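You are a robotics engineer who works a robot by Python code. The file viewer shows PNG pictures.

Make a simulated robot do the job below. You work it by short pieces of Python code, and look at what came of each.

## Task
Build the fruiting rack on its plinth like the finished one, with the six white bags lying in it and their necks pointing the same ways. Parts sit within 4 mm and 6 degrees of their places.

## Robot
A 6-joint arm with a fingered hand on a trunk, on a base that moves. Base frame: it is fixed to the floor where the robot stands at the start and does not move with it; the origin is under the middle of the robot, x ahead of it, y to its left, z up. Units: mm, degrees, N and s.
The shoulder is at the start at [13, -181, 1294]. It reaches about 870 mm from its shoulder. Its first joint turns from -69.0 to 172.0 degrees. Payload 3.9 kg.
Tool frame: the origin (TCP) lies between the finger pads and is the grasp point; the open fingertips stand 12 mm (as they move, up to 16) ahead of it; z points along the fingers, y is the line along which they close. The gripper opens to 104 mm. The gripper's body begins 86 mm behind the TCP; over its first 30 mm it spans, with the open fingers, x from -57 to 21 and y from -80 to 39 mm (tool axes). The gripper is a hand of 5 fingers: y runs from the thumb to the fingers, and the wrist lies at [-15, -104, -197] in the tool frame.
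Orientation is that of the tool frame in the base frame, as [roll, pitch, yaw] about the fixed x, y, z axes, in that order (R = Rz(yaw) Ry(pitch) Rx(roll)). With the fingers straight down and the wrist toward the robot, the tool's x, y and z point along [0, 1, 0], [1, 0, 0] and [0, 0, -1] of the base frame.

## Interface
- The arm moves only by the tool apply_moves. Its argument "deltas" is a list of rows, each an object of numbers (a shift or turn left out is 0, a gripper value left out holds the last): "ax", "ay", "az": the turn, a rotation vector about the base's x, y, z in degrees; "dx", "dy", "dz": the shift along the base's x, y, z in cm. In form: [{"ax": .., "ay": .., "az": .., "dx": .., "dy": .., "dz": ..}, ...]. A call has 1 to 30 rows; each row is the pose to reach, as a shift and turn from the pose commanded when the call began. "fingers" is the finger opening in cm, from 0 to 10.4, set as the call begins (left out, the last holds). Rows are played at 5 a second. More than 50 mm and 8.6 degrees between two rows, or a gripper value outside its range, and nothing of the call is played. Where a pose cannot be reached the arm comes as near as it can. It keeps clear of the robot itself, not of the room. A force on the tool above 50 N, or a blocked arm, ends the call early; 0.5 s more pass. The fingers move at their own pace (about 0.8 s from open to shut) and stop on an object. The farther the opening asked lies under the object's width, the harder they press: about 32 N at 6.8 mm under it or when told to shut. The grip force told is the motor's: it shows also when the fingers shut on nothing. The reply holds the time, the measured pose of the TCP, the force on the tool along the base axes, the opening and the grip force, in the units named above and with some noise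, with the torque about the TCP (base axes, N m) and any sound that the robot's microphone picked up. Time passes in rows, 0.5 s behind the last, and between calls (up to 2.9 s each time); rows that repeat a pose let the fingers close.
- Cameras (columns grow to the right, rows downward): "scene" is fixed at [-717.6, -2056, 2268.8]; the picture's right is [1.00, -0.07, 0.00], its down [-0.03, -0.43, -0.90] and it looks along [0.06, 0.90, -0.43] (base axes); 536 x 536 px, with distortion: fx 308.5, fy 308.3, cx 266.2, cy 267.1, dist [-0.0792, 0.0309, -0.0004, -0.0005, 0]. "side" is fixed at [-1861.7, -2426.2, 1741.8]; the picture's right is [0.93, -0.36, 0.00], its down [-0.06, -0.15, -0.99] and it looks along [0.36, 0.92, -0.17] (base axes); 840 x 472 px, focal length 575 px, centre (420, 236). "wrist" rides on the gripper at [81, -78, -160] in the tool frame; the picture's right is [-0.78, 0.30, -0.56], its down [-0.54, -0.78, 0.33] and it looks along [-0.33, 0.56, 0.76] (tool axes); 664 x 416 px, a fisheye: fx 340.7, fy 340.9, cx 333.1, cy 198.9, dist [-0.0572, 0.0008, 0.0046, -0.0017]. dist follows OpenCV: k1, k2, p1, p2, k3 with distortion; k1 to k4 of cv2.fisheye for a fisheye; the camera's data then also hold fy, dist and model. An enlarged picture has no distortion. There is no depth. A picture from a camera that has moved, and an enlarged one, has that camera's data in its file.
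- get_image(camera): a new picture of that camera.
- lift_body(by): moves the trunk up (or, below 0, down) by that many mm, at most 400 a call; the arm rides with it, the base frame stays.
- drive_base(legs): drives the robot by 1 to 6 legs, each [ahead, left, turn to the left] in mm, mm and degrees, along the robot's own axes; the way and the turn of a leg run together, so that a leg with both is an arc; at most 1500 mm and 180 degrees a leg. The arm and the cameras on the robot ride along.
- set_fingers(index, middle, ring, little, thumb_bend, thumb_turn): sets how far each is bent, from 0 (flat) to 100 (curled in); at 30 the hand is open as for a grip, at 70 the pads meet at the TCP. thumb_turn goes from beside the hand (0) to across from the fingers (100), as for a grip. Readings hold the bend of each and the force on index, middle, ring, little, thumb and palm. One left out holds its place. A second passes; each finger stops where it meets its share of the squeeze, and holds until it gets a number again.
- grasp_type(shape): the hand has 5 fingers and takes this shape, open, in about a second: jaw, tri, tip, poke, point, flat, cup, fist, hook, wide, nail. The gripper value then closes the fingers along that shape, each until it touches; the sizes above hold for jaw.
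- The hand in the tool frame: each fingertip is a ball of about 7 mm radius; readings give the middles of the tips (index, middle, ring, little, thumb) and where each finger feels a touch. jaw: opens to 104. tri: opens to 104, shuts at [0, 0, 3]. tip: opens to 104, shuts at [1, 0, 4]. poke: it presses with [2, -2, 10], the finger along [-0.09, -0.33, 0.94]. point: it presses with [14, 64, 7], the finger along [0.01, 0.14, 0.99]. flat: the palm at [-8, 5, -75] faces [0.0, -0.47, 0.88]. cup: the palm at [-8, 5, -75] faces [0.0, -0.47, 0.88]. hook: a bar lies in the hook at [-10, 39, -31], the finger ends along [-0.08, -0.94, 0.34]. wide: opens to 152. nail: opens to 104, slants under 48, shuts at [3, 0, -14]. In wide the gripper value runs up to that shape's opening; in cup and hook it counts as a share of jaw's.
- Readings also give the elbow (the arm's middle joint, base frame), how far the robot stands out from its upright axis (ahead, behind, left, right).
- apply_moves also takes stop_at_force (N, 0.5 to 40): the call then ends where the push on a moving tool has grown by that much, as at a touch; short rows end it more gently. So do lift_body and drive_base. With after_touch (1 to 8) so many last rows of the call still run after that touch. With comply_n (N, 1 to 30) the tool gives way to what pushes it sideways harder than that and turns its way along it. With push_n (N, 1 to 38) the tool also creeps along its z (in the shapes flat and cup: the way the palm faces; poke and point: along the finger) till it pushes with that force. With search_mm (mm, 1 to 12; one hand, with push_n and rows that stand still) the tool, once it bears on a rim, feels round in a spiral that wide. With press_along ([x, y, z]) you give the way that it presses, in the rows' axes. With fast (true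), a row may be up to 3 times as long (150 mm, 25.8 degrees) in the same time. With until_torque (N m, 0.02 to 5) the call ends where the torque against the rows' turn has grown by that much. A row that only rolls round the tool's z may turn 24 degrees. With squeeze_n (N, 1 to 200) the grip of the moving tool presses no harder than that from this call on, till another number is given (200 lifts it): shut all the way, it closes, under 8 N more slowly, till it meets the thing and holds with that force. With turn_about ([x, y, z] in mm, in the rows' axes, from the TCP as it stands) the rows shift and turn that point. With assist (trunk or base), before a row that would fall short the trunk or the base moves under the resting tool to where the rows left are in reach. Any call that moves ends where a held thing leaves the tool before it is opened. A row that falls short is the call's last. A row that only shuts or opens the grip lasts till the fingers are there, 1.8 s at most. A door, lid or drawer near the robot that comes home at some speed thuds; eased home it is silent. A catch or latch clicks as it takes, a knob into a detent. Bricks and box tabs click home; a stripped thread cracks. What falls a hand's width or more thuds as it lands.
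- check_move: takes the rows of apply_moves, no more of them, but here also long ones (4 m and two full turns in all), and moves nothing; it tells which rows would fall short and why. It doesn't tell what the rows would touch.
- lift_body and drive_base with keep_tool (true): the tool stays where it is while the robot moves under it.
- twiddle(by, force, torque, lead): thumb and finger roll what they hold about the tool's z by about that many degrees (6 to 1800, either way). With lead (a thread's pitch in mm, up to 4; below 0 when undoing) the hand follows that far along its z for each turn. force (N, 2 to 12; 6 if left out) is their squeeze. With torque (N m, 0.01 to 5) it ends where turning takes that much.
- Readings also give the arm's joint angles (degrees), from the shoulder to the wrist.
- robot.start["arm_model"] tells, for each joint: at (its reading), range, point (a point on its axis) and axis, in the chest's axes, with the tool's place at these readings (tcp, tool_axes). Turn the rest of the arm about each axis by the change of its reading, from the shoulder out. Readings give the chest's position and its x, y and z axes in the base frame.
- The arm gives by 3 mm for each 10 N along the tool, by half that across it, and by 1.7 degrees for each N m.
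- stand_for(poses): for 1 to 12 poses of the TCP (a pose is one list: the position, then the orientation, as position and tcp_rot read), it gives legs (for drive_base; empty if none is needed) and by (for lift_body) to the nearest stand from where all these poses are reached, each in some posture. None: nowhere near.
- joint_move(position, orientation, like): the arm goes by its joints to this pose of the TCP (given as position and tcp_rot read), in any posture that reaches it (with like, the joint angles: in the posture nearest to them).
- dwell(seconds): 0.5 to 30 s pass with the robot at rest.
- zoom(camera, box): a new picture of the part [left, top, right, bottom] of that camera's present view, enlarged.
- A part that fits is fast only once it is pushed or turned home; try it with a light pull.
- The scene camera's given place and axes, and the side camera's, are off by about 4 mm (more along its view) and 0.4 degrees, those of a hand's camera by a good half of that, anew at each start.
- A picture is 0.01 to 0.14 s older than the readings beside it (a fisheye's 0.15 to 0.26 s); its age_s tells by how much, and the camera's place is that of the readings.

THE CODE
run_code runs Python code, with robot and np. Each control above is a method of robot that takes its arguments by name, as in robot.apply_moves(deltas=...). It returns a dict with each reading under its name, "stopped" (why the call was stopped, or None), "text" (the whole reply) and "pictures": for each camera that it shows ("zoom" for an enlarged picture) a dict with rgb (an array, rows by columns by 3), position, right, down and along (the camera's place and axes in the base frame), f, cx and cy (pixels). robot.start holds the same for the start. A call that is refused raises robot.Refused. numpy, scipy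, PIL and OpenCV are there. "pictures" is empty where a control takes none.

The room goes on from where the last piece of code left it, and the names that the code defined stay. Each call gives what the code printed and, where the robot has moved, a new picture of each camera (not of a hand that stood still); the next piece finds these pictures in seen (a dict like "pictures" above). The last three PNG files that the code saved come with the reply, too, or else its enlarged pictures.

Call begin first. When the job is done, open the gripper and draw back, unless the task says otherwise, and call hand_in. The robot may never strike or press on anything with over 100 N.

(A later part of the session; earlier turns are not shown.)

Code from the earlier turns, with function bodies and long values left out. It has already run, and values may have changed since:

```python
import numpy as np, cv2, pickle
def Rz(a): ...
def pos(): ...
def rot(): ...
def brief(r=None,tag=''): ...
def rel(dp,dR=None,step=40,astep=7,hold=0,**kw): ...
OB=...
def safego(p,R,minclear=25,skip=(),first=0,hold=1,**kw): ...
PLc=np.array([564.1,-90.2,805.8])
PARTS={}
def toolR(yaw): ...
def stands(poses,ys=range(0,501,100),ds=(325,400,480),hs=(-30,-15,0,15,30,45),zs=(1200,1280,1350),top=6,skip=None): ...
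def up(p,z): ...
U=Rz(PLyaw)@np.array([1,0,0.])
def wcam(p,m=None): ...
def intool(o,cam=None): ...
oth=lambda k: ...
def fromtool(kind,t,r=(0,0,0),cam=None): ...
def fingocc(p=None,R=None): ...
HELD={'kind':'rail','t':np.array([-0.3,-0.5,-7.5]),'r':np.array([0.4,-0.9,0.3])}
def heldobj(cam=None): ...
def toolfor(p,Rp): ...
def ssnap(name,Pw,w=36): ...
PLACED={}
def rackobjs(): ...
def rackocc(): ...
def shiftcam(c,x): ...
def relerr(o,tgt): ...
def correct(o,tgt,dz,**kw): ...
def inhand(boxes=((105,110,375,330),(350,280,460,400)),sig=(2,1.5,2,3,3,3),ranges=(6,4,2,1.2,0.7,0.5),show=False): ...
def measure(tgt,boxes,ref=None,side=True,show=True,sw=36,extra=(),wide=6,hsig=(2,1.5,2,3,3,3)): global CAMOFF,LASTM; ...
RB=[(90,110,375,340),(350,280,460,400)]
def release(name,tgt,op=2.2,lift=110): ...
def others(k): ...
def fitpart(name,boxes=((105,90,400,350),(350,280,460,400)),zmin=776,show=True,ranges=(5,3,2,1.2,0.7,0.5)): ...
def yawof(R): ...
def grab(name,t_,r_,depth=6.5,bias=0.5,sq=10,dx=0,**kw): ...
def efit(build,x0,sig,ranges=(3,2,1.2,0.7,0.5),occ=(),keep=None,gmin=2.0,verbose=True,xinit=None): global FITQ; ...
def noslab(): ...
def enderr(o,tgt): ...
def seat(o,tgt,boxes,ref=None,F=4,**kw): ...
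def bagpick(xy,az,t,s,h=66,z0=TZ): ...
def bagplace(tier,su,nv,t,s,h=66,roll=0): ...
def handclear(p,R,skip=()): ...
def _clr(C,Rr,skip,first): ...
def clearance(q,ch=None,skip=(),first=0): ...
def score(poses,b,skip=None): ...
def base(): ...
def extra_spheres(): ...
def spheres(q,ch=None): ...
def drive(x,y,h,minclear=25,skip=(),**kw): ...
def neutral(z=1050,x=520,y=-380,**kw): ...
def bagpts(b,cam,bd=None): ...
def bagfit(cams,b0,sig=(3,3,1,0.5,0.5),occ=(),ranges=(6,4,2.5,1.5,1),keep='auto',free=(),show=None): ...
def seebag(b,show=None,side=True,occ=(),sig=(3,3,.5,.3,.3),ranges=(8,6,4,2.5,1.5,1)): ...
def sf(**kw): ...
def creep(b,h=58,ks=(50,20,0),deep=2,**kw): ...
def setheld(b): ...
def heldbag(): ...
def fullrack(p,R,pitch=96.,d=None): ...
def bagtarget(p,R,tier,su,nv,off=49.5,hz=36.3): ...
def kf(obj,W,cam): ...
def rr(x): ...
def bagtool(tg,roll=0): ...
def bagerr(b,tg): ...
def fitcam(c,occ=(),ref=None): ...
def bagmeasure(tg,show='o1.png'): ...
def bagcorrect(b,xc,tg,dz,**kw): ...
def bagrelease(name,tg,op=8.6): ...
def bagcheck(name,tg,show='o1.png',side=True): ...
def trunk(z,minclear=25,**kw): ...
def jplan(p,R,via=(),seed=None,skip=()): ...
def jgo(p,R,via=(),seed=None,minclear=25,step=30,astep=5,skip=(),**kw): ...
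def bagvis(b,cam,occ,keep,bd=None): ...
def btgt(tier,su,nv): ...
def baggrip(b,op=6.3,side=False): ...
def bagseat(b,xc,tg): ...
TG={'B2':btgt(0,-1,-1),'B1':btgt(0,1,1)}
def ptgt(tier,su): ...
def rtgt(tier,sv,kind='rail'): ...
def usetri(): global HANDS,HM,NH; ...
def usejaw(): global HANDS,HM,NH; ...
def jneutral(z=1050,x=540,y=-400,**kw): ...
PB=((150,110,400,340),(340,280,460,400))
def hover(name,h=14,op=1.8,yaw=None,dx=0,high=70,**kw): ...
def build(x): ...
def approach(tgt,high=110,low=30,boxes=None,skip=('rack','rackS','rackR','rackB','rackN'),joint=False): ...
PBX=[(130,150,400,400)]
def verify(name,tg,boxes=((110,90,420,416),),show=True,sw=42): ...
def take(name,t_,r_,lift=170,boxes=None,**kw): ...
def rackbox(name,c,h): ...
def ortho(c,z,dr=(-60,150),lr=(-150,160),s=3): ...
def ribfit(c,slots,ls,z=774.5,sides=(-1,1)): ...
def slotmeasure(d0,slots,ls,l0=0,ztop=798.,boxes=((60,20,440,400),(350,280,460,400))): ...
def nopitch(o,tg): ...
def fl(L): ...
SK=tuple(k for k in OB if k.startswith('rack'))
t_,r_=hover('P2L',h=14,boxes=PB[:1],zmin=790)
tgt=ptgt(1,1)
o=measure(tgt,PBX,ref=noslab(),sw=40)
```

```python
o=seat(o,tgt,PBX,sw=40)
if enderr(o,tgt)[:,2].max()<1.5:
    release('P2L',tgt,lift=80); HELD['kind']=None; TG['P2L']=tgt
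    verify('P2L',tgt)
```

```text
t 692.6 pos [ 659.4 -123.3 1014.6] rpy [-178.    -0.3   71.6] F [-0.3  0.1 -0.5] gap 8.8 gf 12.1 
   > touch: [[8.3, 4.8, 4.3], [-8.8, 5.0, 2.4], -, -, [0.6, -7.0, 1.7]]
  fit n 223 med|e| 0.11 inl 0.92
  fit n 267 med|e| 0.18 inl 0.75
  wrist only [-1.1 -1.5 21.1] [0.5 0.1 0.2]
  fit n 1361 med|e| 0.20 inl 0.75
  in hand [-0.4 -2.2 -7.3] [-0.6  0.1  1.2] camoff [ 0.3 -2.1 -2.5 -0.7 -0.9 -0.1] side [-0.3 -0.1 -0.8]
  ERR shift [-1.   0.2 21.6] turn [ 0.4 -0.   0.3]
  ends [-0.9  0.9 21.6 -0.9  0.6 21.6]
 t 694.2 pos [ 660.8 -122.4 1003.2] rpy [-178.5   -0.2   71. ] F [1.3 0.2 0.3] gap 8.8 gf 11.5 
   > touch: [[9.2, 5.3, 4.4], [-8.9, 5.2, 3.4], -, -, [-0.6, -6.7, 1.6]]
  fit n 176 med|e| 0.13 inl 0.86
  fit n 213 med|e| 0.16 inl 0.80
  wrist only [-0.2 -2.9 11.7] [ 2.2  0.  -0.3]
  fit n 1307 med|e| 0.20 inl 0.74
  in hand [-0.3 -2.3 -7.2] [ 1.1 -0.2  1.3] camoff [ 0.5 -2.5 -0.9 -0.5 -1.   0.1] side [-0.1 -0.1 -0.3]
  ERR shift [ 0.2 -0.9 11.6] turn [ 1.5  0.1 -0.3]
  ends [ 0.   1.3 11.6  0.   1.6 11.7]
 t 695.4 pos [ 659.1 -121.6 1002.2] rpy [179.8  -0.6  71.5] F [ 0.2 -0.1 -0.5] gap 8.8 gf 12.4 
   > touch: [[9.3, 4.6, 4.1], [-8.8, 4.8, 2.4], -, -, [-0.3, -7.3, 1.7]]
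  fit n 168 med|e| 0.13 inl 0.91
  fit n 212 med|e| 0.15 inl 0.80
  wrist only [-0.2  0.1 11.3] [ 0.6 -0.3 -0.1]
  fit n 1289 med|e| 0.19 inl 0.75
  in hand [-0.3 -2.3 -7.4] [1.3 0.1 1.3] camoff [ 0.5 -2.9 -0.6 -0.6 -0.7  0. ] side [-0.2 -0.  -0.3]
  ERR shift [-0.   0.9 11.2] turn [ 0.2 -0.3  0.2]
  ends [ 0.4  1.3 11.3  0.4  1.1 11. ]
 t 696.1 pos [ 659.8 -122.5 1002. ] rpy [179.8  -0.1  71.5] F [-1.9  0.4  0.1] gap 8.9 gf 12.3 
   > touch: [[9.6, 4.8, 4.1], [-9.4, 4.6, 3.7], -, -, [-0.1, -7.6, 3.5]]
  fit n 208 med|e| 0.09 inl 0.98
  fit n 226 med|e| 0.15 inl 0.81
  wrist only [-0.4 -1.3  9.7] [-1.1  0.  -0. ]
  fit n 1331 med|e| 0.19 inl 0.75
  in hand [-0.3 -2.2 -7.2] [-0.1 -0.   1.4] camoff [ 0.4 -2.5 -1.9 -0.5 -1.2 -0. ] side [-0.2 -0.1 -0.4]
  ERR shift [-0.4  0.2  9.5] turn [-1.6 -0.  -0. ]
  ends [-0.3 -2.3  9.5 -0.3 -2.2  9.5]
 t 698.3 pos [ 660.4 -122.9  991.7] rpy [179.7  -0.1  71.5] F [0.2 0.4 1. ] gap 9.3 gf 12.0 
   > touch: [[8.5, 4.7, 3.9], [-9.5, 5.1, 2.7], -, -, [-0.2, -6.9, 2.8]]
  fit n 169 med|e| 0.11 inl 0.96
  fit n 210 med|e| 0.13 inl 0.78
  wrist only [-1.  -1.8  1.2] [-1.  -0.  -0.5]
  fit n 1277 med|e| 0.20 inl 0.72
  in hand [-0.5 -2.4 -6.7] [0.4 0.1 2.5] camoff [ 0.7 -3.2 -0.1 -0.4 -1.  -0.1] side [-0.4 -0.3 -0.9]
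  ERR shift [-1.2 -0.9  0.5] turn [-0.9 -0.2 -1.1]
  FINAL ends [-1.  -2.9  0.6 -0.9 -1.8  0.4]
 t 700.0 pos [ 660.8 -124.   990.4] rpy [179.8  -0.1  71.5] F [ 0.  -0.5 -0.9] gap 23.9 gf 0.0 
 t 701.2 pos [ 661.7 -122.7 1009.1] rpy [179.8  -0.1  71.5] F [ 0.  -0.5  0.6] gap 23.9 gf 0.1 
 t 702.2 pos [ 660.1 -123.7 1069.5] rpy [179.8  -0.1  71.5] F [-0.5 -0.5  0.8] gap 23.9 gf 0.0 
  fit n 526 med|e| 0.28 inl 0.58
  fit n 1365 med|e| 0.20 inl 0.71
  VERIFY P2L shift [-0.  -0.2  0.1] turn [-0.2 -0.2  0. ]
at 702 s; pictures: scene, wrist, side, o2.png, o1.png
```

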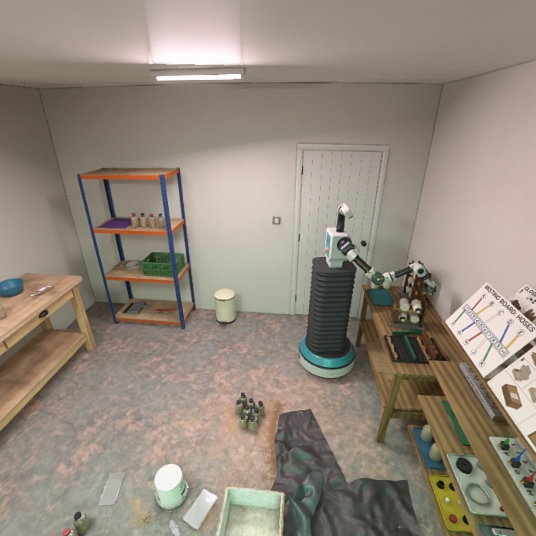

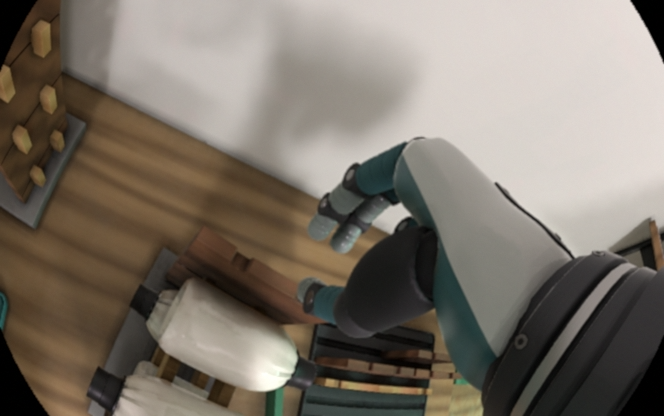

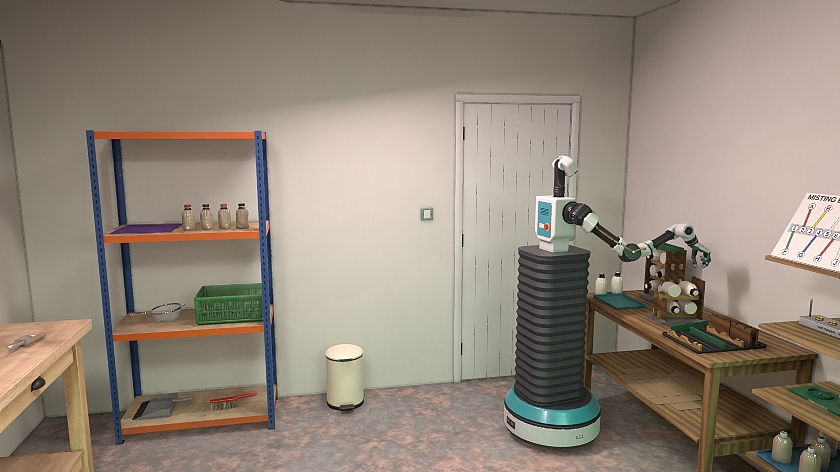

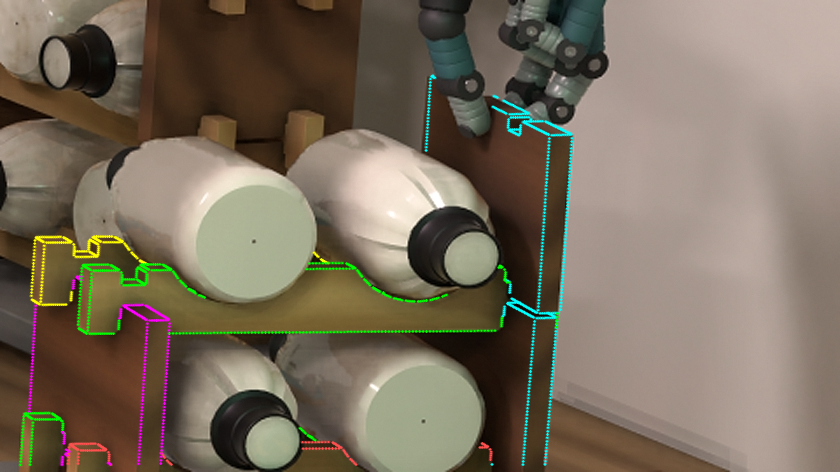

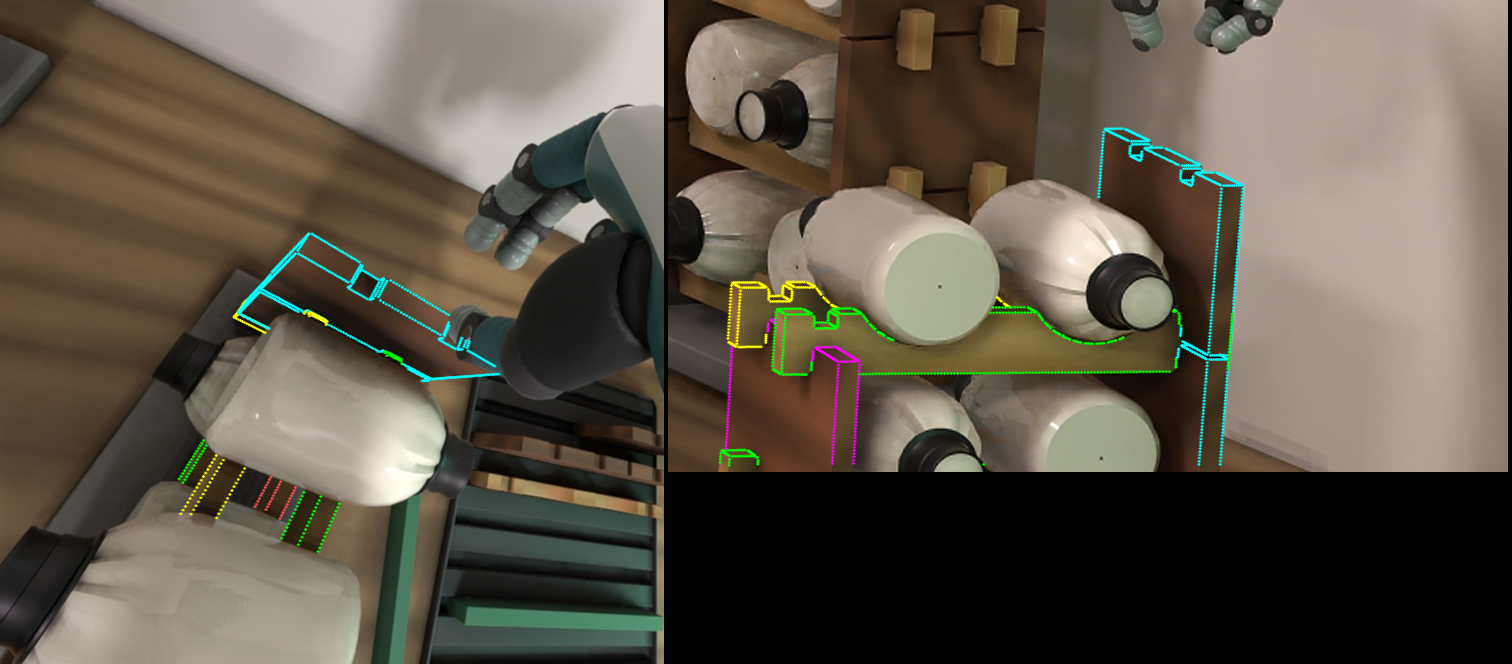

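```python
rackbox('rackP1f',PLc+100*U+[0,0,144],[6,65,48]); SK=tuple(k for k in OB if k.startswith('rack'))
def seat(o,tgt,boxes,ref=None,F=4,**kw):
    ref=noslab() if ref is None else ref
    def ms(**k2):
        o=measure(tgt,boxes,ref=ref,**dict(kw,**k2)); e=enderr(o,tgt); print('  ends',e.ravel()); return o,e
    for it in range(4):
        correct(o,tgt,20,step=3,astep=0.7,stop_at_force=5 if it else None)
        o,e=ms(show=False)
        if np.abs(e[:,:2]).max()<1.1 and abs(relerr(o,tgt)[1][0])<1.2: break
    r=correct(o,tgt,11.5,step=2,astep=0.5,stop_at_force=3,hold=1)
    o,e=ms(show=False)
    if r['stopped'] or e[:,2].min()>14: print('NOT ENTERED'); return ms()[0]
    m=np.clip(e[:,:2].mean(0),-1.5,1.5)*0.5
    brief(rel(tgt[2]@[-m[0],-m[1],0]+[0,0,-(e[:,2].mean()+2.5)],step=1.5,stop_at_force=F))
    o,e=ms(wide=1.5,hsig=(.7,.7,.7,.4,.4,.7)); return o
brief(rel([0,0,70],step=25))
jneutral(z=1140,x=520,y=-420)
drive(-2,-40,0)
trunk(1300)
t_,r_=hover('P2R',h=14,boxes=PB[:1],zmin=790)
```

```text
t 703.1 pos [ 661.1 -122.3 1139.1] rpy [179.8  -0.1  71.5] F [ 0.4 -0.1  0.2] gap 23.9 gf 0.2 
jplan [ 30.4  42.8   0.  103.3  42.5 -93.1   9.1] clear (130.0, 'rackP1f', 2) sv [0.3 0.3 0.3 0.3 0.3 0.3 0.3 0.3 0.3 0.3]
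 t 704.5 pos [ 568.7 -107.4 1138.7] rpy [-179.9   -0.4   89. ] F [-0.2 -0.4  0.4] gap 23.9 gf 0.1 
[ 30.8  42.1   0.  103.2  41.8 -93.6   9.3]
drive ((143.0, 'rackP1f', 2), 'move first')
 t 708.2 pos [ 513.1 -476.2 1138.1] rpy [-179.9   -0.5   88.8] F [-0.5 -0.3 -0.1] gap 23.9 gf 0.1 
base [-3.2, -42.9, -0.5]
 t 709.5 pos [ 514.7 -474.6 1092.2] rpy [-180.    -0.4   88.8] F [-0.5 -0.6 -0.6] gap 23.9 gf 0.0 
chest [-26.4, -47.1, 1302.7] [-404.0, 53.0]
path True [ 34.   26.7   0.   69.4  23.2 -67.7  -0.5] 27 0.29 (152.0, 'table', 2)
 t 711.3 pos [ 585.8 -499.3  927.8] rpy [-179.8   -0.1   80.9] F [ 0.4 -0.3 -0.4] gap 17.5 gf 0.0 
path True [ 33.4  24.5   0.   60.8  22.6 -58.8  -3.3] 48 0.29 (170.0, 'wall', 8)
 t 712.3 pos [ 588.  -500.9  869. ] rpy [-179.8   -0.1   80.3] F [-0.3  1.1 -0.7] gap 17.5 gf 0.1 
  fit n 137 med|e| 0.10 inl 0.99
  d [-0.5  0.3  1.7 -0.2 -0.1  0.2] sd [0.2 0.3 0.7 0.7 0.2 0.2]
   P2R [ 586.8 -500.3  858.5] in tool [ 0.3 -1.2 10.5] [-0.4 -0.  -0.4]
at 712 s; pictures: scene, wrist, side, o1.png
```

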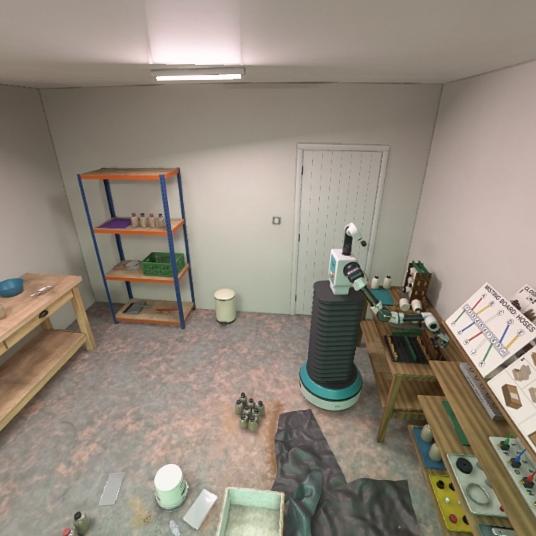

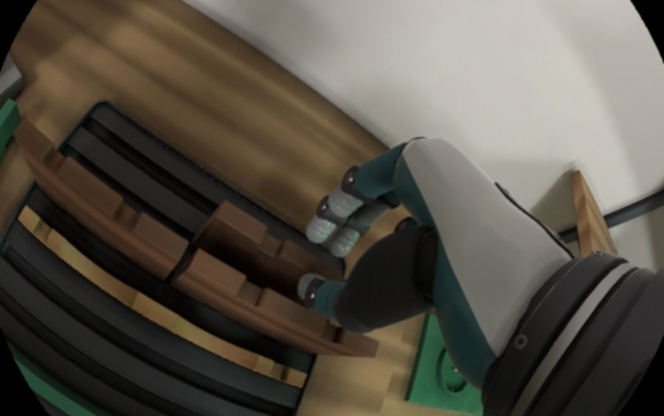

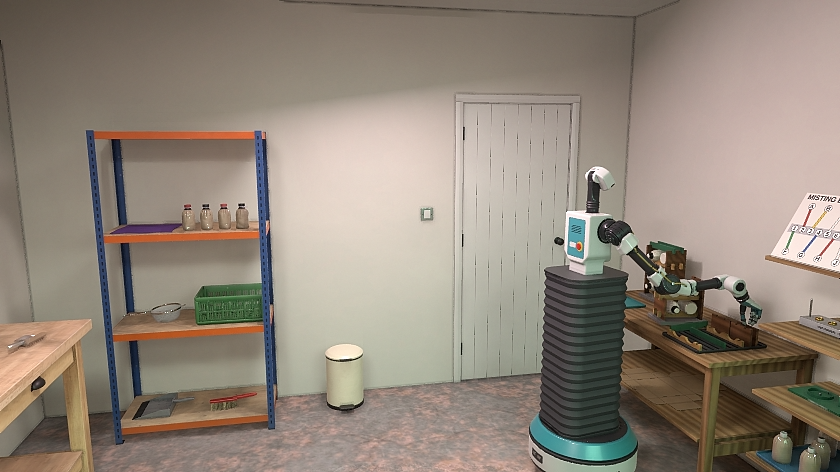

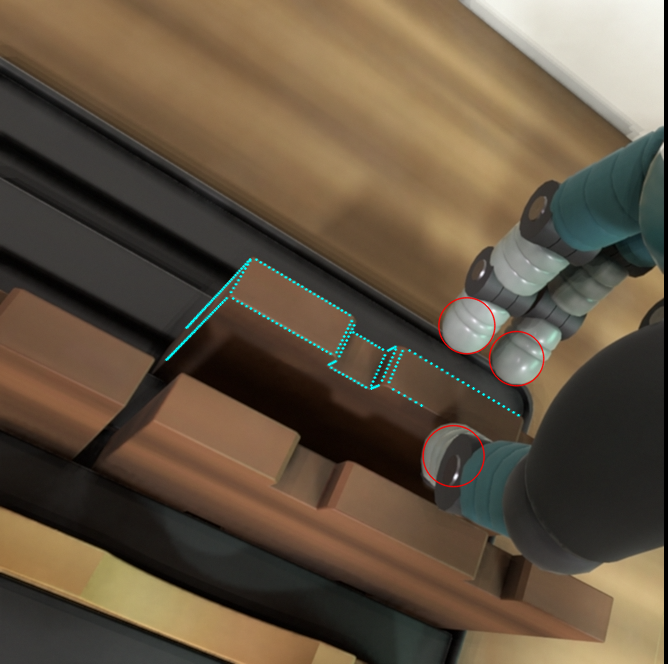

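```python
o=take('P2R',t_,r_,lift=170)
OB['panels']=([566,-427,820],-9.5,[8,135,42])
safego(np.array([530,-470,1090.]),toolR(78),step=25)
trunk(1350)
drive(-90,400,0)
tgt=ptgt(1,-1)
approach(tgt,high=110,low=32,boxes=PBX,skip=SK)
o=measure(tgt,PBX,ref=noslab(),sw=40); print(enderr(o,tgt))
```

```text
t 713.1 pos [ 586.3 -501.   870.1] rpy [-179.9   -0.1   80.2] F [ 0.  -0.8 -1. ] gap 17.5 gf 0.0 
  fit n 151 med|e| 0.10 inl 0.99
  d [-0.3  1.   1.7  0.1  0.  -0.1] sd [0.1 0.3 0.6 0.5 0.2 0.2]
   P2R [ 585.8 -500.5  860.2] in tool [ 0.4 -0.6  9.9] [-0.1 -0.  -0.3]
 t 714.7 pos [ 587.5 -501.4  851.4] rpy [-179.8   -0.1   80.3] F [ 0.1 -0.1 -0.4] gap 17.5 gf 0.0 
 t 716.4 pos [ 587.7 -501.2  851.5] rpy [-179.9   -0.1   80.3] F [ 1.  -0.5 -0.6] gap 6.5 gf 12.0 
   > touch: [[7.3, 4.5, 4.0], [-8.7, 4.6, 4.2], -, -, [0.5, -6.6, 3.1]]
[5.5, 6.1, 0.1, 0.0, 11.3, 0.0]
 t 717.8 pos [ 586.8 -500.9  871.9] rpy [-179.9   -0.1   80.3] F [ 1.2 -0.8 -0.2] gap 6.5 gf 12.3 
   > touch: [[7.9, 5.3, 4.0], [-8.3, 5.1, 4.2], -, -, [-0.1, -6.9, 2.6]]
 t 720.0 pos [ 587.9 -501.5 1020.7] rpy [-179.9   -0.1   80.2] F [ 0.5  0.6 -1.2] gap 6.5 gf 11.5 
   > touch: [[8.3, 5.1, 3.7], [-8.8, 5.1, 3.4], -, -, [0.0, -7.1, 2.9]]
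  fit n 219 med|e| 0.10 inl 0.95
  in hand [ 0.4 -1.  -7.1] [1.3 0.1 0.9]
path True [ 33.4  35.4   0.  101.2  28.8 -96.2  15. ] 19 0.29 (94.0, 'panels', 29)
 t 721.4 pos [ 528.3 -469.  1088.8] rpy [179.8   0.1  78.6] F [ 0.8  0.  -0.1] gap 6.5 gf 11.9 
   > touch: [[7.8, 5.1, 4.1], [-8.8, 4.9, 3.7], -, -, [-0.1, -6.8, 2.7]]
 t 722.7 pos [ 528.9 -469.6 1137.9] rpy [179.9   0.1  78.6] F [-0.4  0.  -1.9] gap 6.2 gf 11.7 
   > touch: [[9.4, 5.6, 3.2], [-7.7, 5.4, 4.2], -, -, [0.2, -7.0, 3.4]]
chest [-28.1, -47.0, 1349.3] [-452.0, 5.0]
drive ((76.0, 'rackB1', 33), 'turn first')
 t 726.1 pos [ 446.6  -28.5 1140.9] rpy [179.8   0.1  78.8] F [-0.3  0.4 -0.9] gap 6.3 gf 12.2 
   > touch: [[9.2, 4.7, 4.4], [-7.7, 4.9, 4.4], -, -, [-0.3, -7.0, 2.9]]
base [-85.7, 393.3, -0.7]
path True [ 34.1  31.7   0.   90.9  20.3 -88.1  15.7] 23 0.32 (37.0, 'rackB1', 29)
 t 727.3 pos [ 471.9  -56.1 1101.3] rpy [178.7   0.2  71. ] F [-0.8  1.  -0.2] gap 6.3 gf 12.0 
   > touch: [[9.2, 4.7, 3.9], [-7.8, 5.0, 5.1], -, -, [0.2, -7.1, 3.6]]
  fit n 214 med|e| 0.08 inl 0.95
  in hand [ 0.8 -1.9 -7.5] [ 0.5  0.9 -0.6]
path True [ 28.2  28.4   0.   85.5  15.8 -78.4  16.2] 32 0.36 (171.0, 'table', 33)
 t 729.3 pos [ 470.8  -58.9 1019.2] rpy [179.1   0.5  69.6] F [ 0.   0.6 -0.5] gap 6.7 gf 12.2 
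   > touch: [[9.2, 4.9, 4.2], [-8.9, 5.1, 4.3], -, -, [1.3, -7.0, 3.2]]
  fit n 212 med|e| 0.09 inl 0.96
  fit n 666 med|e| 0.24 inl 0.65
  wrist only [-3.   2.2 29.3] [-1.2  0.2 -1.9]
  fit n 1956 med|e| 0.19 inl 0.74
  in hand [ 1.4 -1.9 -7.7] [0.3 0.3 1.4] camoff [-1.5 -2.1  0.1 -0.  -0.2  0. ] side [-0.5 -0.1 -1.6]
  ERR shift [-3.3  1.1 29.1] turn [-0.8  0.1 -1.8]
[[-3.6 -1.1 29.1]
 [-3.5  0.7 29.2]]
at 729 s; pictures: scene, wrist, side, o1.png, o2.png
```

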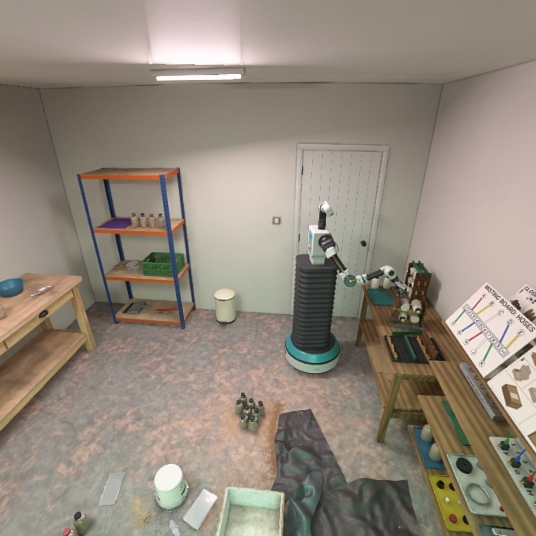

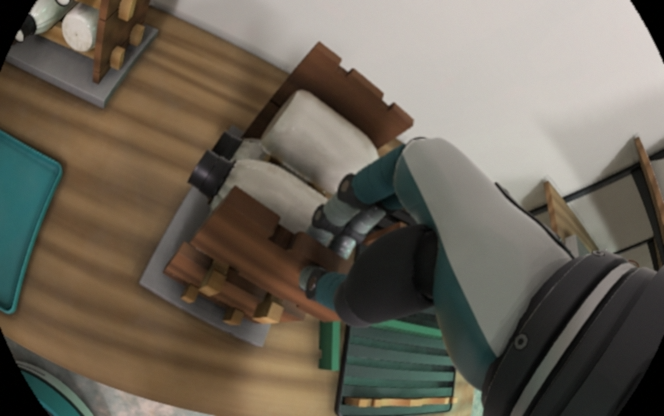

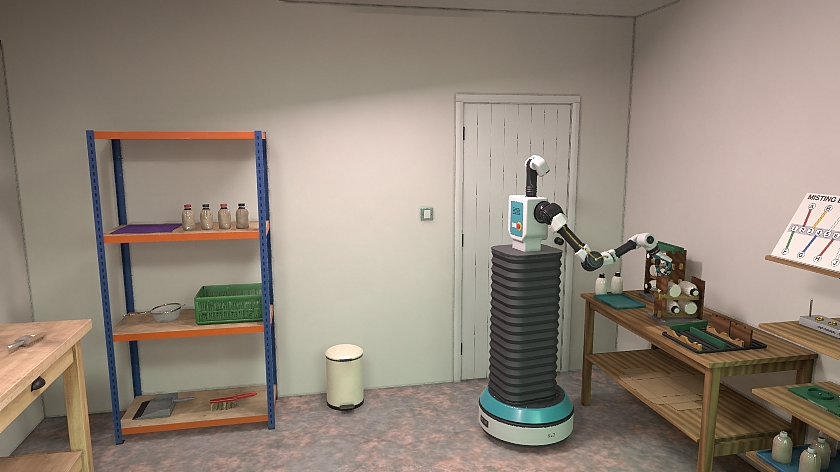

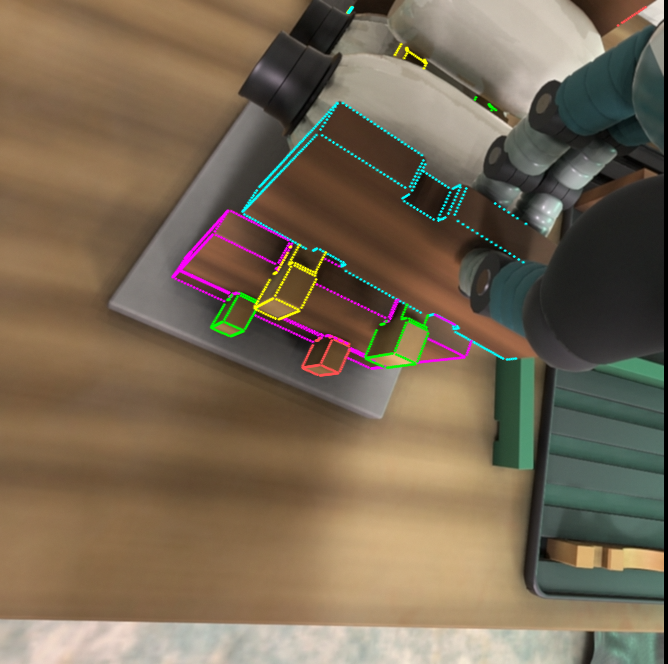

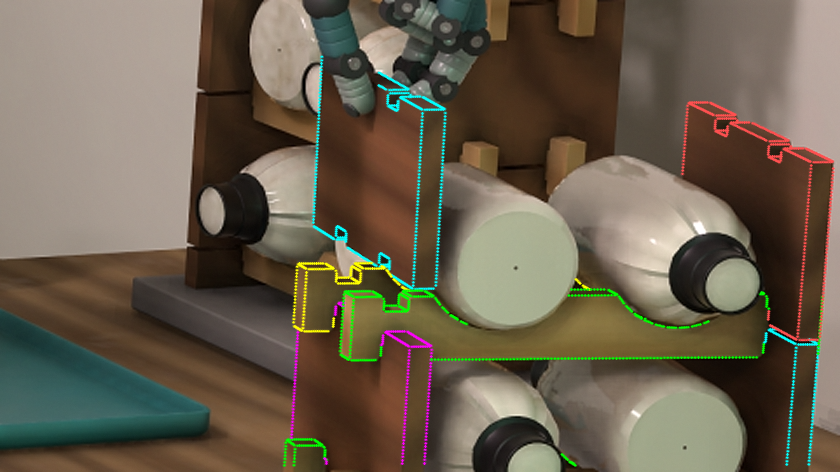

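```python
o=seat(o,tgt,PBX,sw=40)
if enderr(o,tgt)[:,2].max()<1.5:
    release('P2R',tgt,lift=80); HELD['kind']=None; TG['P2R']=tgt
    verify('P2R',tgt)
```

```text
t 731.0 pos [ 472.1  -56.1 1011.4] rpy [-179.8    0.7   71.2] F [-0.5  0.3 -0.1] gap 6.7 gf 12.2 
   > touch: [[8.3, 4.6, 4.2], [-8.2, 4.3, 4.0], -, -, [1.2, -7.3, 3.3]]
  fit n 219 med|e| 0.10 inl 0.97
  fit n 588 med|e| 0.21 inl 0.70
  wrist only [-0.4 -0.1 20.4] [ 0.2 -0.1  0.6]
  fit n 1897 med|e| 0.17 inl 0.76
  in hand [ 1.1 -1.9 -7.9] [0.5 0.7 0.7] camoff [ 0.  -2.6 -1.   0.  -0.3 -0. ] side [-0.5 -0.1 -1.5]
  ERR shift [-0.6 -0.9 20.5] turn [ 0.4 -0.2  0.5]
  ends [-0.4  0.  20.6 -0.4 -0.4 20.4]
 t 732.4 pos [ 472.5  -56.7 1001.6] rpy [179.6   1.   70.7] F [-0.3 -0.3 -1.5] gap 6.6 gf 12.2 
   > touch: [[9.2, 5.3, 3.9], [-8.0, 4.6, 4.3], -, -, [-0.4, -6.9, 2.4]]
  fit n 212 med|e| 0.08 inl 0.97
  fit n 579 med|e| 0.21 inl 0.70
  wrist only [-0.1  0.7 13.4] [-0.1  0.   1.1]
  fit n 1891 med|e| 0.19 inl 0.76
  in hand [ 0.6 -1.5 -7. ] [ 0.9  1.  -0.4] camoff [-1.5 -0.8  1.4 -0.1 -0.4  0. ] side [-0.3  0.  -1.1]
  ERR shift [-0.3  0.2 12.1] turn [ 0.  -0.1  1. ]
  ends [-0.2  0.7 12.1 -0.2 -0.3 12.1]
 t 735.0 pos [472.8 -54.3 990.6] rpy [179.6   1.   70.7] F [-0.3  0.7  1.6] gap 6.7 gf 12.1 STOP:stopped in row 10: the force on the tool changed by as much as was asked; the commanded pose now lies on the row's line, as far along as the tool got
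   > touch: [[9.0, 5.2, 4.4], [-8.0, 4.8, 4.1], -, -, [-0.7, -6.7, 3.0]]
  fit n 181 med|e| 0.13 inl 0.90
  fit n 554 med|e| 0.20 inl 0.71
  wrist only [-0.4  0.4 -0. ] [ 0.4 -0.3  0.5]
  fit n 1819 med|e| 0.19 inl 0.74
  in hand [ 0.6 -1.3 -7.6] [ 0.7  0.9 -0.2] camoff [-1.7 -3.5 -0.1  0.2 -0.3 -0.1] side [-0.7 -0.1 -1.8]
  ERR shift [-0.6 -0.2  0.3] turn [ 0.1 -0.2  0.8]
  ends [-0.3  0.3  0.3 -0.3 -0.4  0.2]
 t 736.6 pos [473.1 -55.1 990.9] rpy [179.6   1.   70.7] F [ 0.2 -1.1 -0.2] gap 21.0 gf 0.1 
 t 737.8 pos [ 472.3  -54.  1010.1] rpy [179.6   1.   70.7] F [-0.3  0.9  0.2] gap 21.0 gf 0.0 
 t 738.9 pos [ 470.8  -55.1 1068.4] rpy [179.6   1.   70.7] F [0.  0.7 0.1] gap 21.0 gf 0.0 
  fit n 1173 med|e| 0.31 inl 0.55
  fit n 2144 med|e| 0.21 inl 0.67
  VERIFY P2R shift [-0.5  0.3  0.3] turn [-0.2 -0.2  0.7]
at 739 s; pictures: scene, wrist, side, o2.png, o1.png
```

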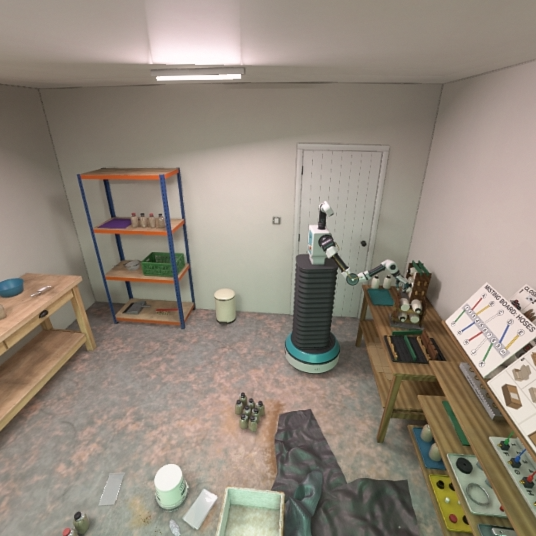

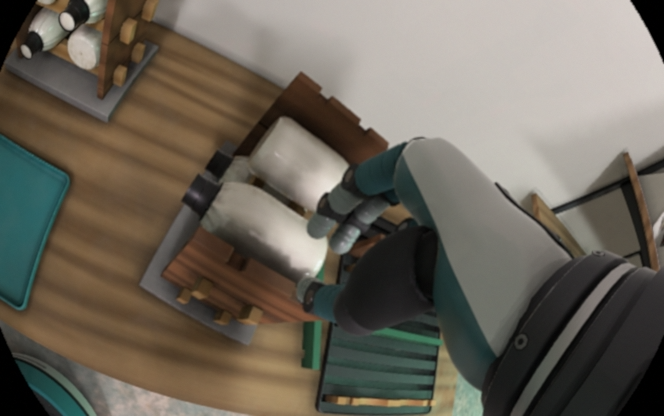

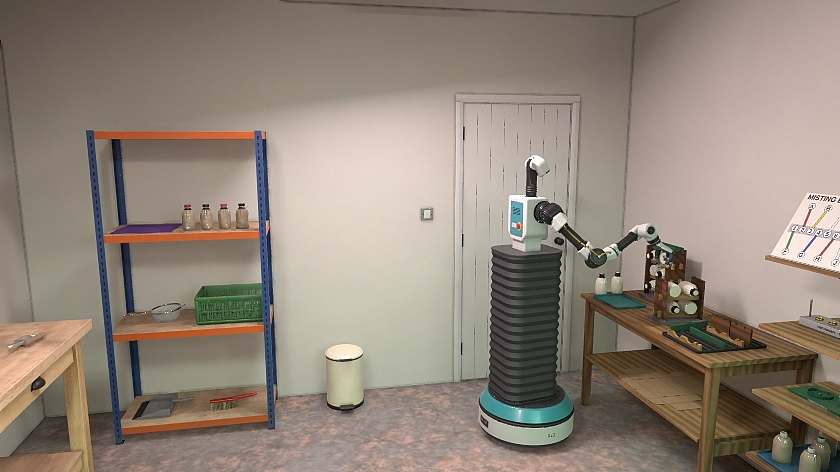

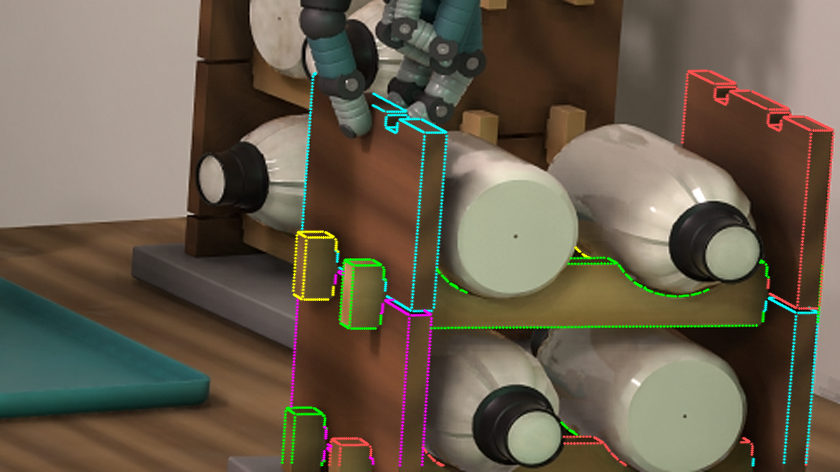

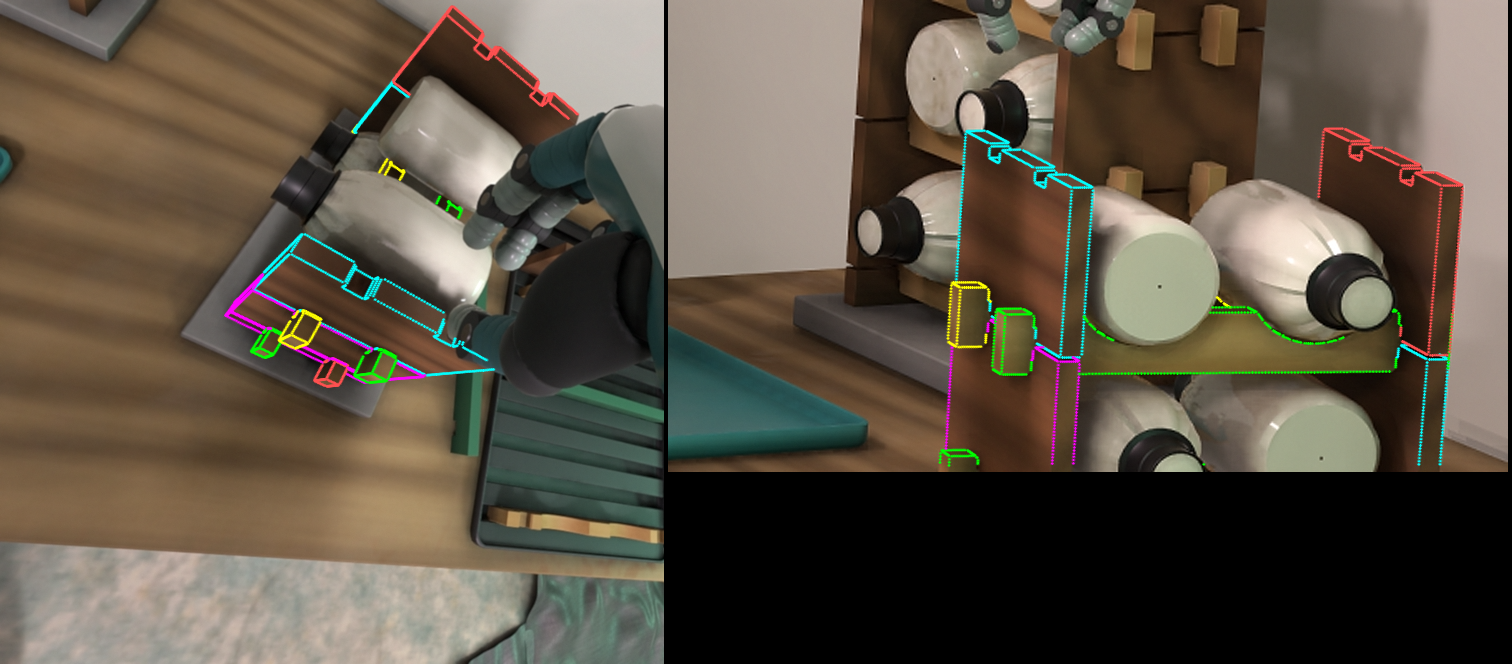

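```python
rackbox('rackP1n',PLc-100*U+[0,0,144],[6,65,48]); SK=tuple(k for k in OB if k.startswith('rack'))
c=PARTS['R1'][1]; Rg=toolR(80.5)
print(fl(stands([(up(c,-6),Rg),(up(c,130),Rg),(up(c,170),Rg)],ys=(0,50,100,150),ds=(400,470,540),hs=(-15,-8,0),zs=(1345,),skip=('tray',),top=6)))
for tier in(2,3):
  for sv in(1,-1):
    t=rtgt(tier,sv); poses=[(up(t[1],-6),toolR(160)),(up(t[1],70),toolR(160))]
    print(tier,sv,fl(stands(poses,ys=(-50,0,50,100,150,200,250,300),ds=(320,360,400,450,500),hs=(0,15,30,45),zs=(1350,),skip=SK,top=7)))
```

```text
[(33, -129, 100, -8, 1345), (32, -49, 150, -15, 1345), (32, -208, 50, 0, 1345), (31, -58, 100, -15, 1345), (30, -146, 0, 0, 1345), (28, -137, 50, 0, 1345)]
2 1 [(27, -66, 50, 30, 1350), (25, -34, 0, 30, 1350), (24, -108, 100, 30, 1350), (23, 6, 0, 30, 1350), (23, -134, -50, 45, 1350), (22, 40, 200, 15, 1350), (22, 8, 250, 15, 1350)]
2 -1 [(27, -43, -50, 30, 1350), (26, -75, 0, 30, 1350), (25, -117, 50, 30, 1350), (25, 23, 100, 15, 1350), (23, 0, 200, 15, 1350), (22, -83, -50, 30, 1350), (22, -126, 0, 30, 1350)]
3 1 [(21, 6, 0, 30, 1350), (21, -134, -50, 45, 1350), (20, 40, 200, 15, 1350), (19, -58, 100, 30, 1350), (19, -26, 50, 30, 1350), (18, -176, 0, 45, 1350), (18, -185, -50, 45, 1350)]
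3 -1 [(18, -2, -50, 30, 1350), (18, -75, 0, 30, 1350), (18, -108, 100, 30, 1350), (18, -185, -50, 45, 1350), (18, 32, 150, 15, 1350), (16, -66, 50, 30, 1350), (16, -43, -50, 30, 1350)]
at 739 s; pictures: none, as the robot has not moved
```

```python
brief(rel([0,0,70],step=25))
jneutral(z=1130,x=500,y=-420)
drive(-129,100,-8)
t_,r_=hover('R1',h=14,show=False)
assert abs(t_[0])<4 and abs(t_[1])<3
o=take('R1',t_,r_,lift=170)
```

```text
t 739.9 pos [ 472.2  -55.9 1139.1] rpy [179.6   1.   70.7] F [ 0.2  0.5 -0.1] gap 21.0 gf 0.2 
jplan [ 22.6  49.4   0.  108.6  47.3 -87.9  14.3] clear (126.0, 'rackP1n', 2) sv [0.3 0.3 0.3 0.3 0.3 0.3 0.3 0.2 0.2 0.2]
 t 741.3 pos [ 409.7  -36.4 1127.2] rpy [-179.8   -0.7   89.5] F [-0.3 -0.9  0.4] gap 21.0 gf 0.1 
[ 23.6  48.7   0.  108.1  47.3 -89.   13.8]
drive ((128.0, 'rackP1n', 2), 'turn first')
 t 745.0 pos [ 306.1 -388.7 1127.9] rpy [-179.7   -0.4   82. ] F [-0.2 -0.1 -0.5] gap 21.0 gf 0.1 
base [-123.6, 106.6, -8.2]
path True [ 10.6  33.2   0.   91.3  31.8 -64.7   2.6] 31 0.24 (150.0, 'table', 2)
 t 746.8 pos [ 308.4 -384.4  926.1] rpy [180.    0.1  80.7] F [0.5 0.2 0.6] gap 16.6 gf 0.1 
path True [ 13.1  25.4   0.   70.4  30.2 -48.6  -8.9] 48 0.32 (239.0, 'rackP1n', 12)
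 t 748.6 pos [ 309.9 -386.3  809.4] rpy [-179.9   -0.1   80.2] F [0.4 0.1 0.2] gap 16.6 gf 0.0 
  fit n 245 med|e| 0.07 inl 0.83
  d [ 0.1 -0.7  1.3  0.5 -0.2 -0.6] sd [0.1 0.1 0.2 0.4 0.1 0.1]
   R1 [ 309.6 -385.2  798.3] in tool [ 1.  -0.4 11.1] [0.4 0.1 0.3]
 t 749.3 pos [ 310.3 -385.1  809.3] rpy [-179.9   -0.1   80.2] F [0.5 0.2 1.2] gap 16.6 gf 0.1 
  fit n 241 med|e| 0.08 inl 0.87
  d [ 0.  -0.1  0.3  0.2  0.   0.5] sd [0.1 0.1 0.2 0.4 0.1 0.1]
   R1 [ 309.7 -385.2  798.6] in tool [-0.2 -0.6 10.7] [ 0.6  0.  -0.2]
 t 751.0 pos [ 310.6 -385.7  790.8] rpy [-179.9   -0.1   80.2] F [ 0.4 -0.5  0.7] gap 16.6 gf 0.1 
 t 752.8 pos [ 310.4 -385.4  790.9] rpy [-179.9   -0.1   80.2] F [-0.5  0.9  0.6] gap 5.2 gf 10.3 
   > touch: [[9.4, 5.9, 3.8], [-8.8, 6.7, 3.9], -, -, [0.1, -6.5, 4.1]]
[4.2, 5.5, 0.0, 0.1, 10.1, 0.0]
 t 754.2 pos [ 309.6 -384.   811.3] rpy [-179.9   -0.1   80.2] F [-0.3  0.  -0.9] gap 5.2 gf 10.3 
   > touch: [[8.7, 5.4, 3.3], [-8.8, 6.0, 3.4], -, -, [-0.5, -6.9, 4.1]]
 t 756.9 pos [ 311.8 -385.1  963.2] rpy [-179.9   -0.1   80.2] F [ 0.4 -0.7 -0.4] gap 5.8 gf 9.8 
   > touch: [[9.0, 6.4, 3.7], [-9.2, 6.1, 4.5], -, -, [-0.1, -6.2, 4.1]]
  fit n 267 med|e| 0.06 inl 0.97
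  in hand [ 0.   0.3 -6.8] [ 2.6 -1.   1.8]
at 757 s; pictures: scene, wrist, side, o1.png
```

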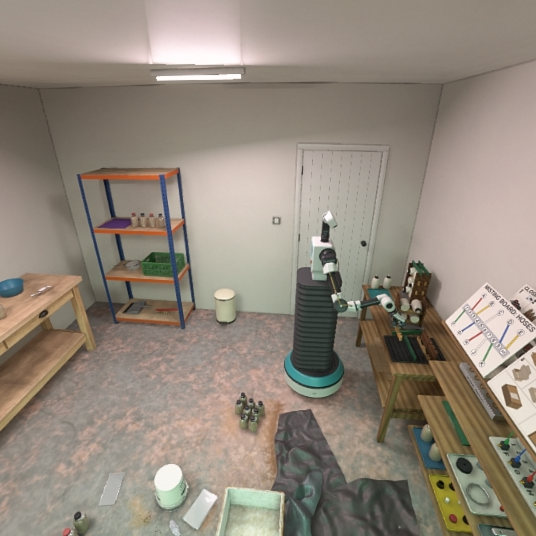

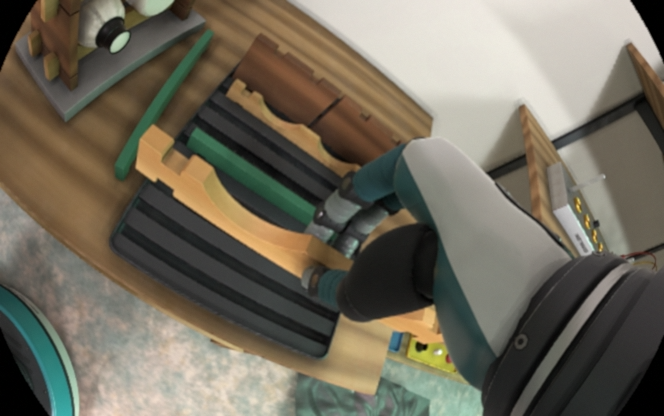

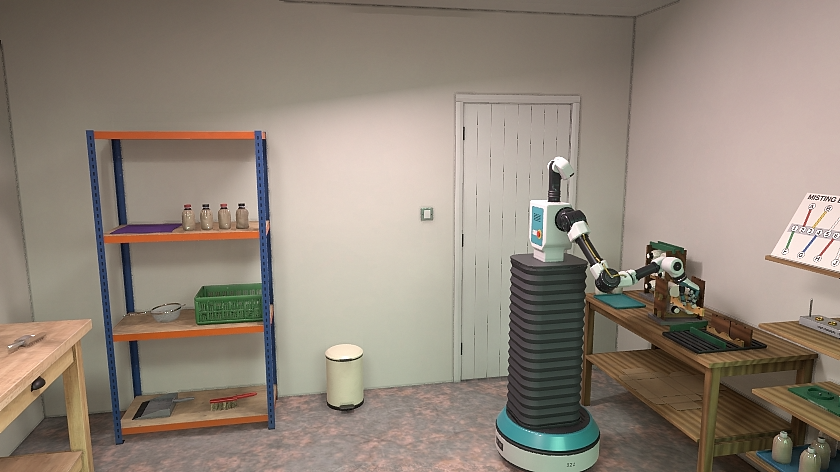

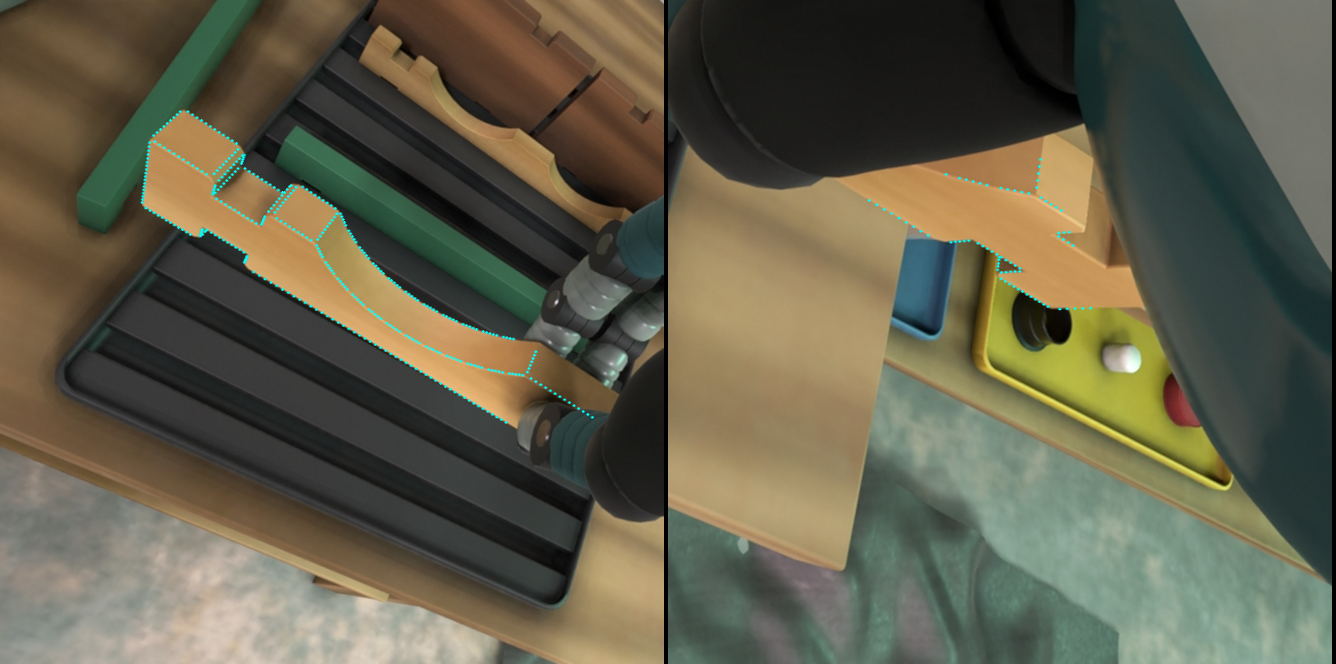

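```python
def carry(tgt,st,high,**kw):
    "arm pose that the drive to stand st turns into the pose `high` over tgt"
    p_,R_=toolfor(up(tgt[1],high),tgt[2]); b=base(); Rr=Rz(b[2]-st[2])
    return np.r_[b[:2],0]+Rr@(p_-np.r_[st[:2],0]),Rr@R_
tgt=rtgt(2,1); st=(-60,50,30)
safego(up(pos(),70),rot(),step=25)
jgo(*carry(tgt,st,100))
drive(*st)
approach(tgt,high=80,low=34,skip=SK)
o=measure(tgt,RB,ref=noslab(),sw=40); print(enderr(o,tgt))
```

```text
path True [ 15.2  41.7   0.  102.2  38.3 -77.8  10.2] 37 0.29 (150.0, 'tray', 28)
 t 757.9 pos [ 311.9 -385.7 1032.4] rpy [-179.9   -0.1   80.2] F [ 0.7  0.2 -0.2] gap 5.8 gf 10.0 
   > touch: [[9.6, 6.5, 4.5], [-9.1, 6.6, 3.5], -, -, [-0.2, -5.8, 4.2]]
jplan [ 27.6  52.7   0.   94.   78.2 -87.4 -31.6] clear (176.0, 'rackP1n', 34) sv [0.3 0.3 0.3 0.3 0.3 0.3 0.3 0.2 0.2 0.2]
 t 760.4 pos [ 303.4 -379.7 1106.6] rpy [177.3  -1.4 123.5] F [-0.1  0.1 -0.6] gap 5.9 gf 9.6 
   > touch: [[8.3, 6.5, 3.9], [-9.6, 4.9, 3.1], -, -, [-0.9, -6.8, 4.1]]
[ 27.7  52.5   0.   94.2  78.  -87.7 -31.2]
drive ((81.0, 'rackP1f', 28), 'move first')
 t 763.5 pos [ 572.  -71. 1105.] rpy [177.4  -1.5 161.4] F [ 0.9  0.  -1.4] gap 5.2 gf 9.7 
   > touch: [[9.6, 4.6, 4.4], [-7.7, 5.9, 3.1], -, -, [-0.6, -5.9, 3.8]]
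base [-64.5, 47.6, 30.0]
path True [ 27.   50.3   0.   92.1  76.  -86.7 -34. ] 28 0.25 (61.0, 'rackP1f', 28)
 t 764.2 pos [ 572.5  -62.9 1088.6] rpy [177.2  -1.  161.8] F [-0.2 -0.1  0.1] gap 5.2 gf 10.2 
   > touch: [[9.5, 4.6, 4.1], [-7.9, 6.1, 2.6], -, -, [-0.9, -6.1, 3.3]]
  fit n 257 med|e| 0.08 inl 0.95
  in hand [-0.2 -1.  -7. ] [ 0.6 -1.8 -1.2]
path True [ 24.3  46.4   0.   89.9  70.3 -84.6 -34.2] 30 0.26 (186.0, 'model', 8)
 t 765.9 pos [ 574.2  -62.9 1042.6] rpy [179.5  -1.9 158.9] F [ 0.6  0.3 -0.2] gap 5.3 gf 9.9 
   > touch: [[8.6, 6.2, 4.4], [-7.9, 4.5, 2.8], -, -, [-0.1, -7.2, 4.4]]
  fit n 260 med|e| 0.09 inl 0.93
  fit n 648 med|e| 0.15 inl 0.77
  wrist only [-0.   2.  33.9] [-0.3  0.3 -0.2]
  fit n 1888 med|e| 0.16 inl 0.76
  in hand [-0.1 -1.1 -7. ] [ 0.4 -1.7 -0.7] camoff [-1.  -1.7  0.1  0.1 -0.4  0.3] side [-0.5 -0.3 -0.9]
  ERR shift [-0.1  2.1 33.9] turn [-0.4  0.1 -0.2]
[[-0.2  1.5 33.7]
 [-0.2  2.2 34.1]]
at 766 s; pictures: scene, wrist, side, o1.png, o2.png
```

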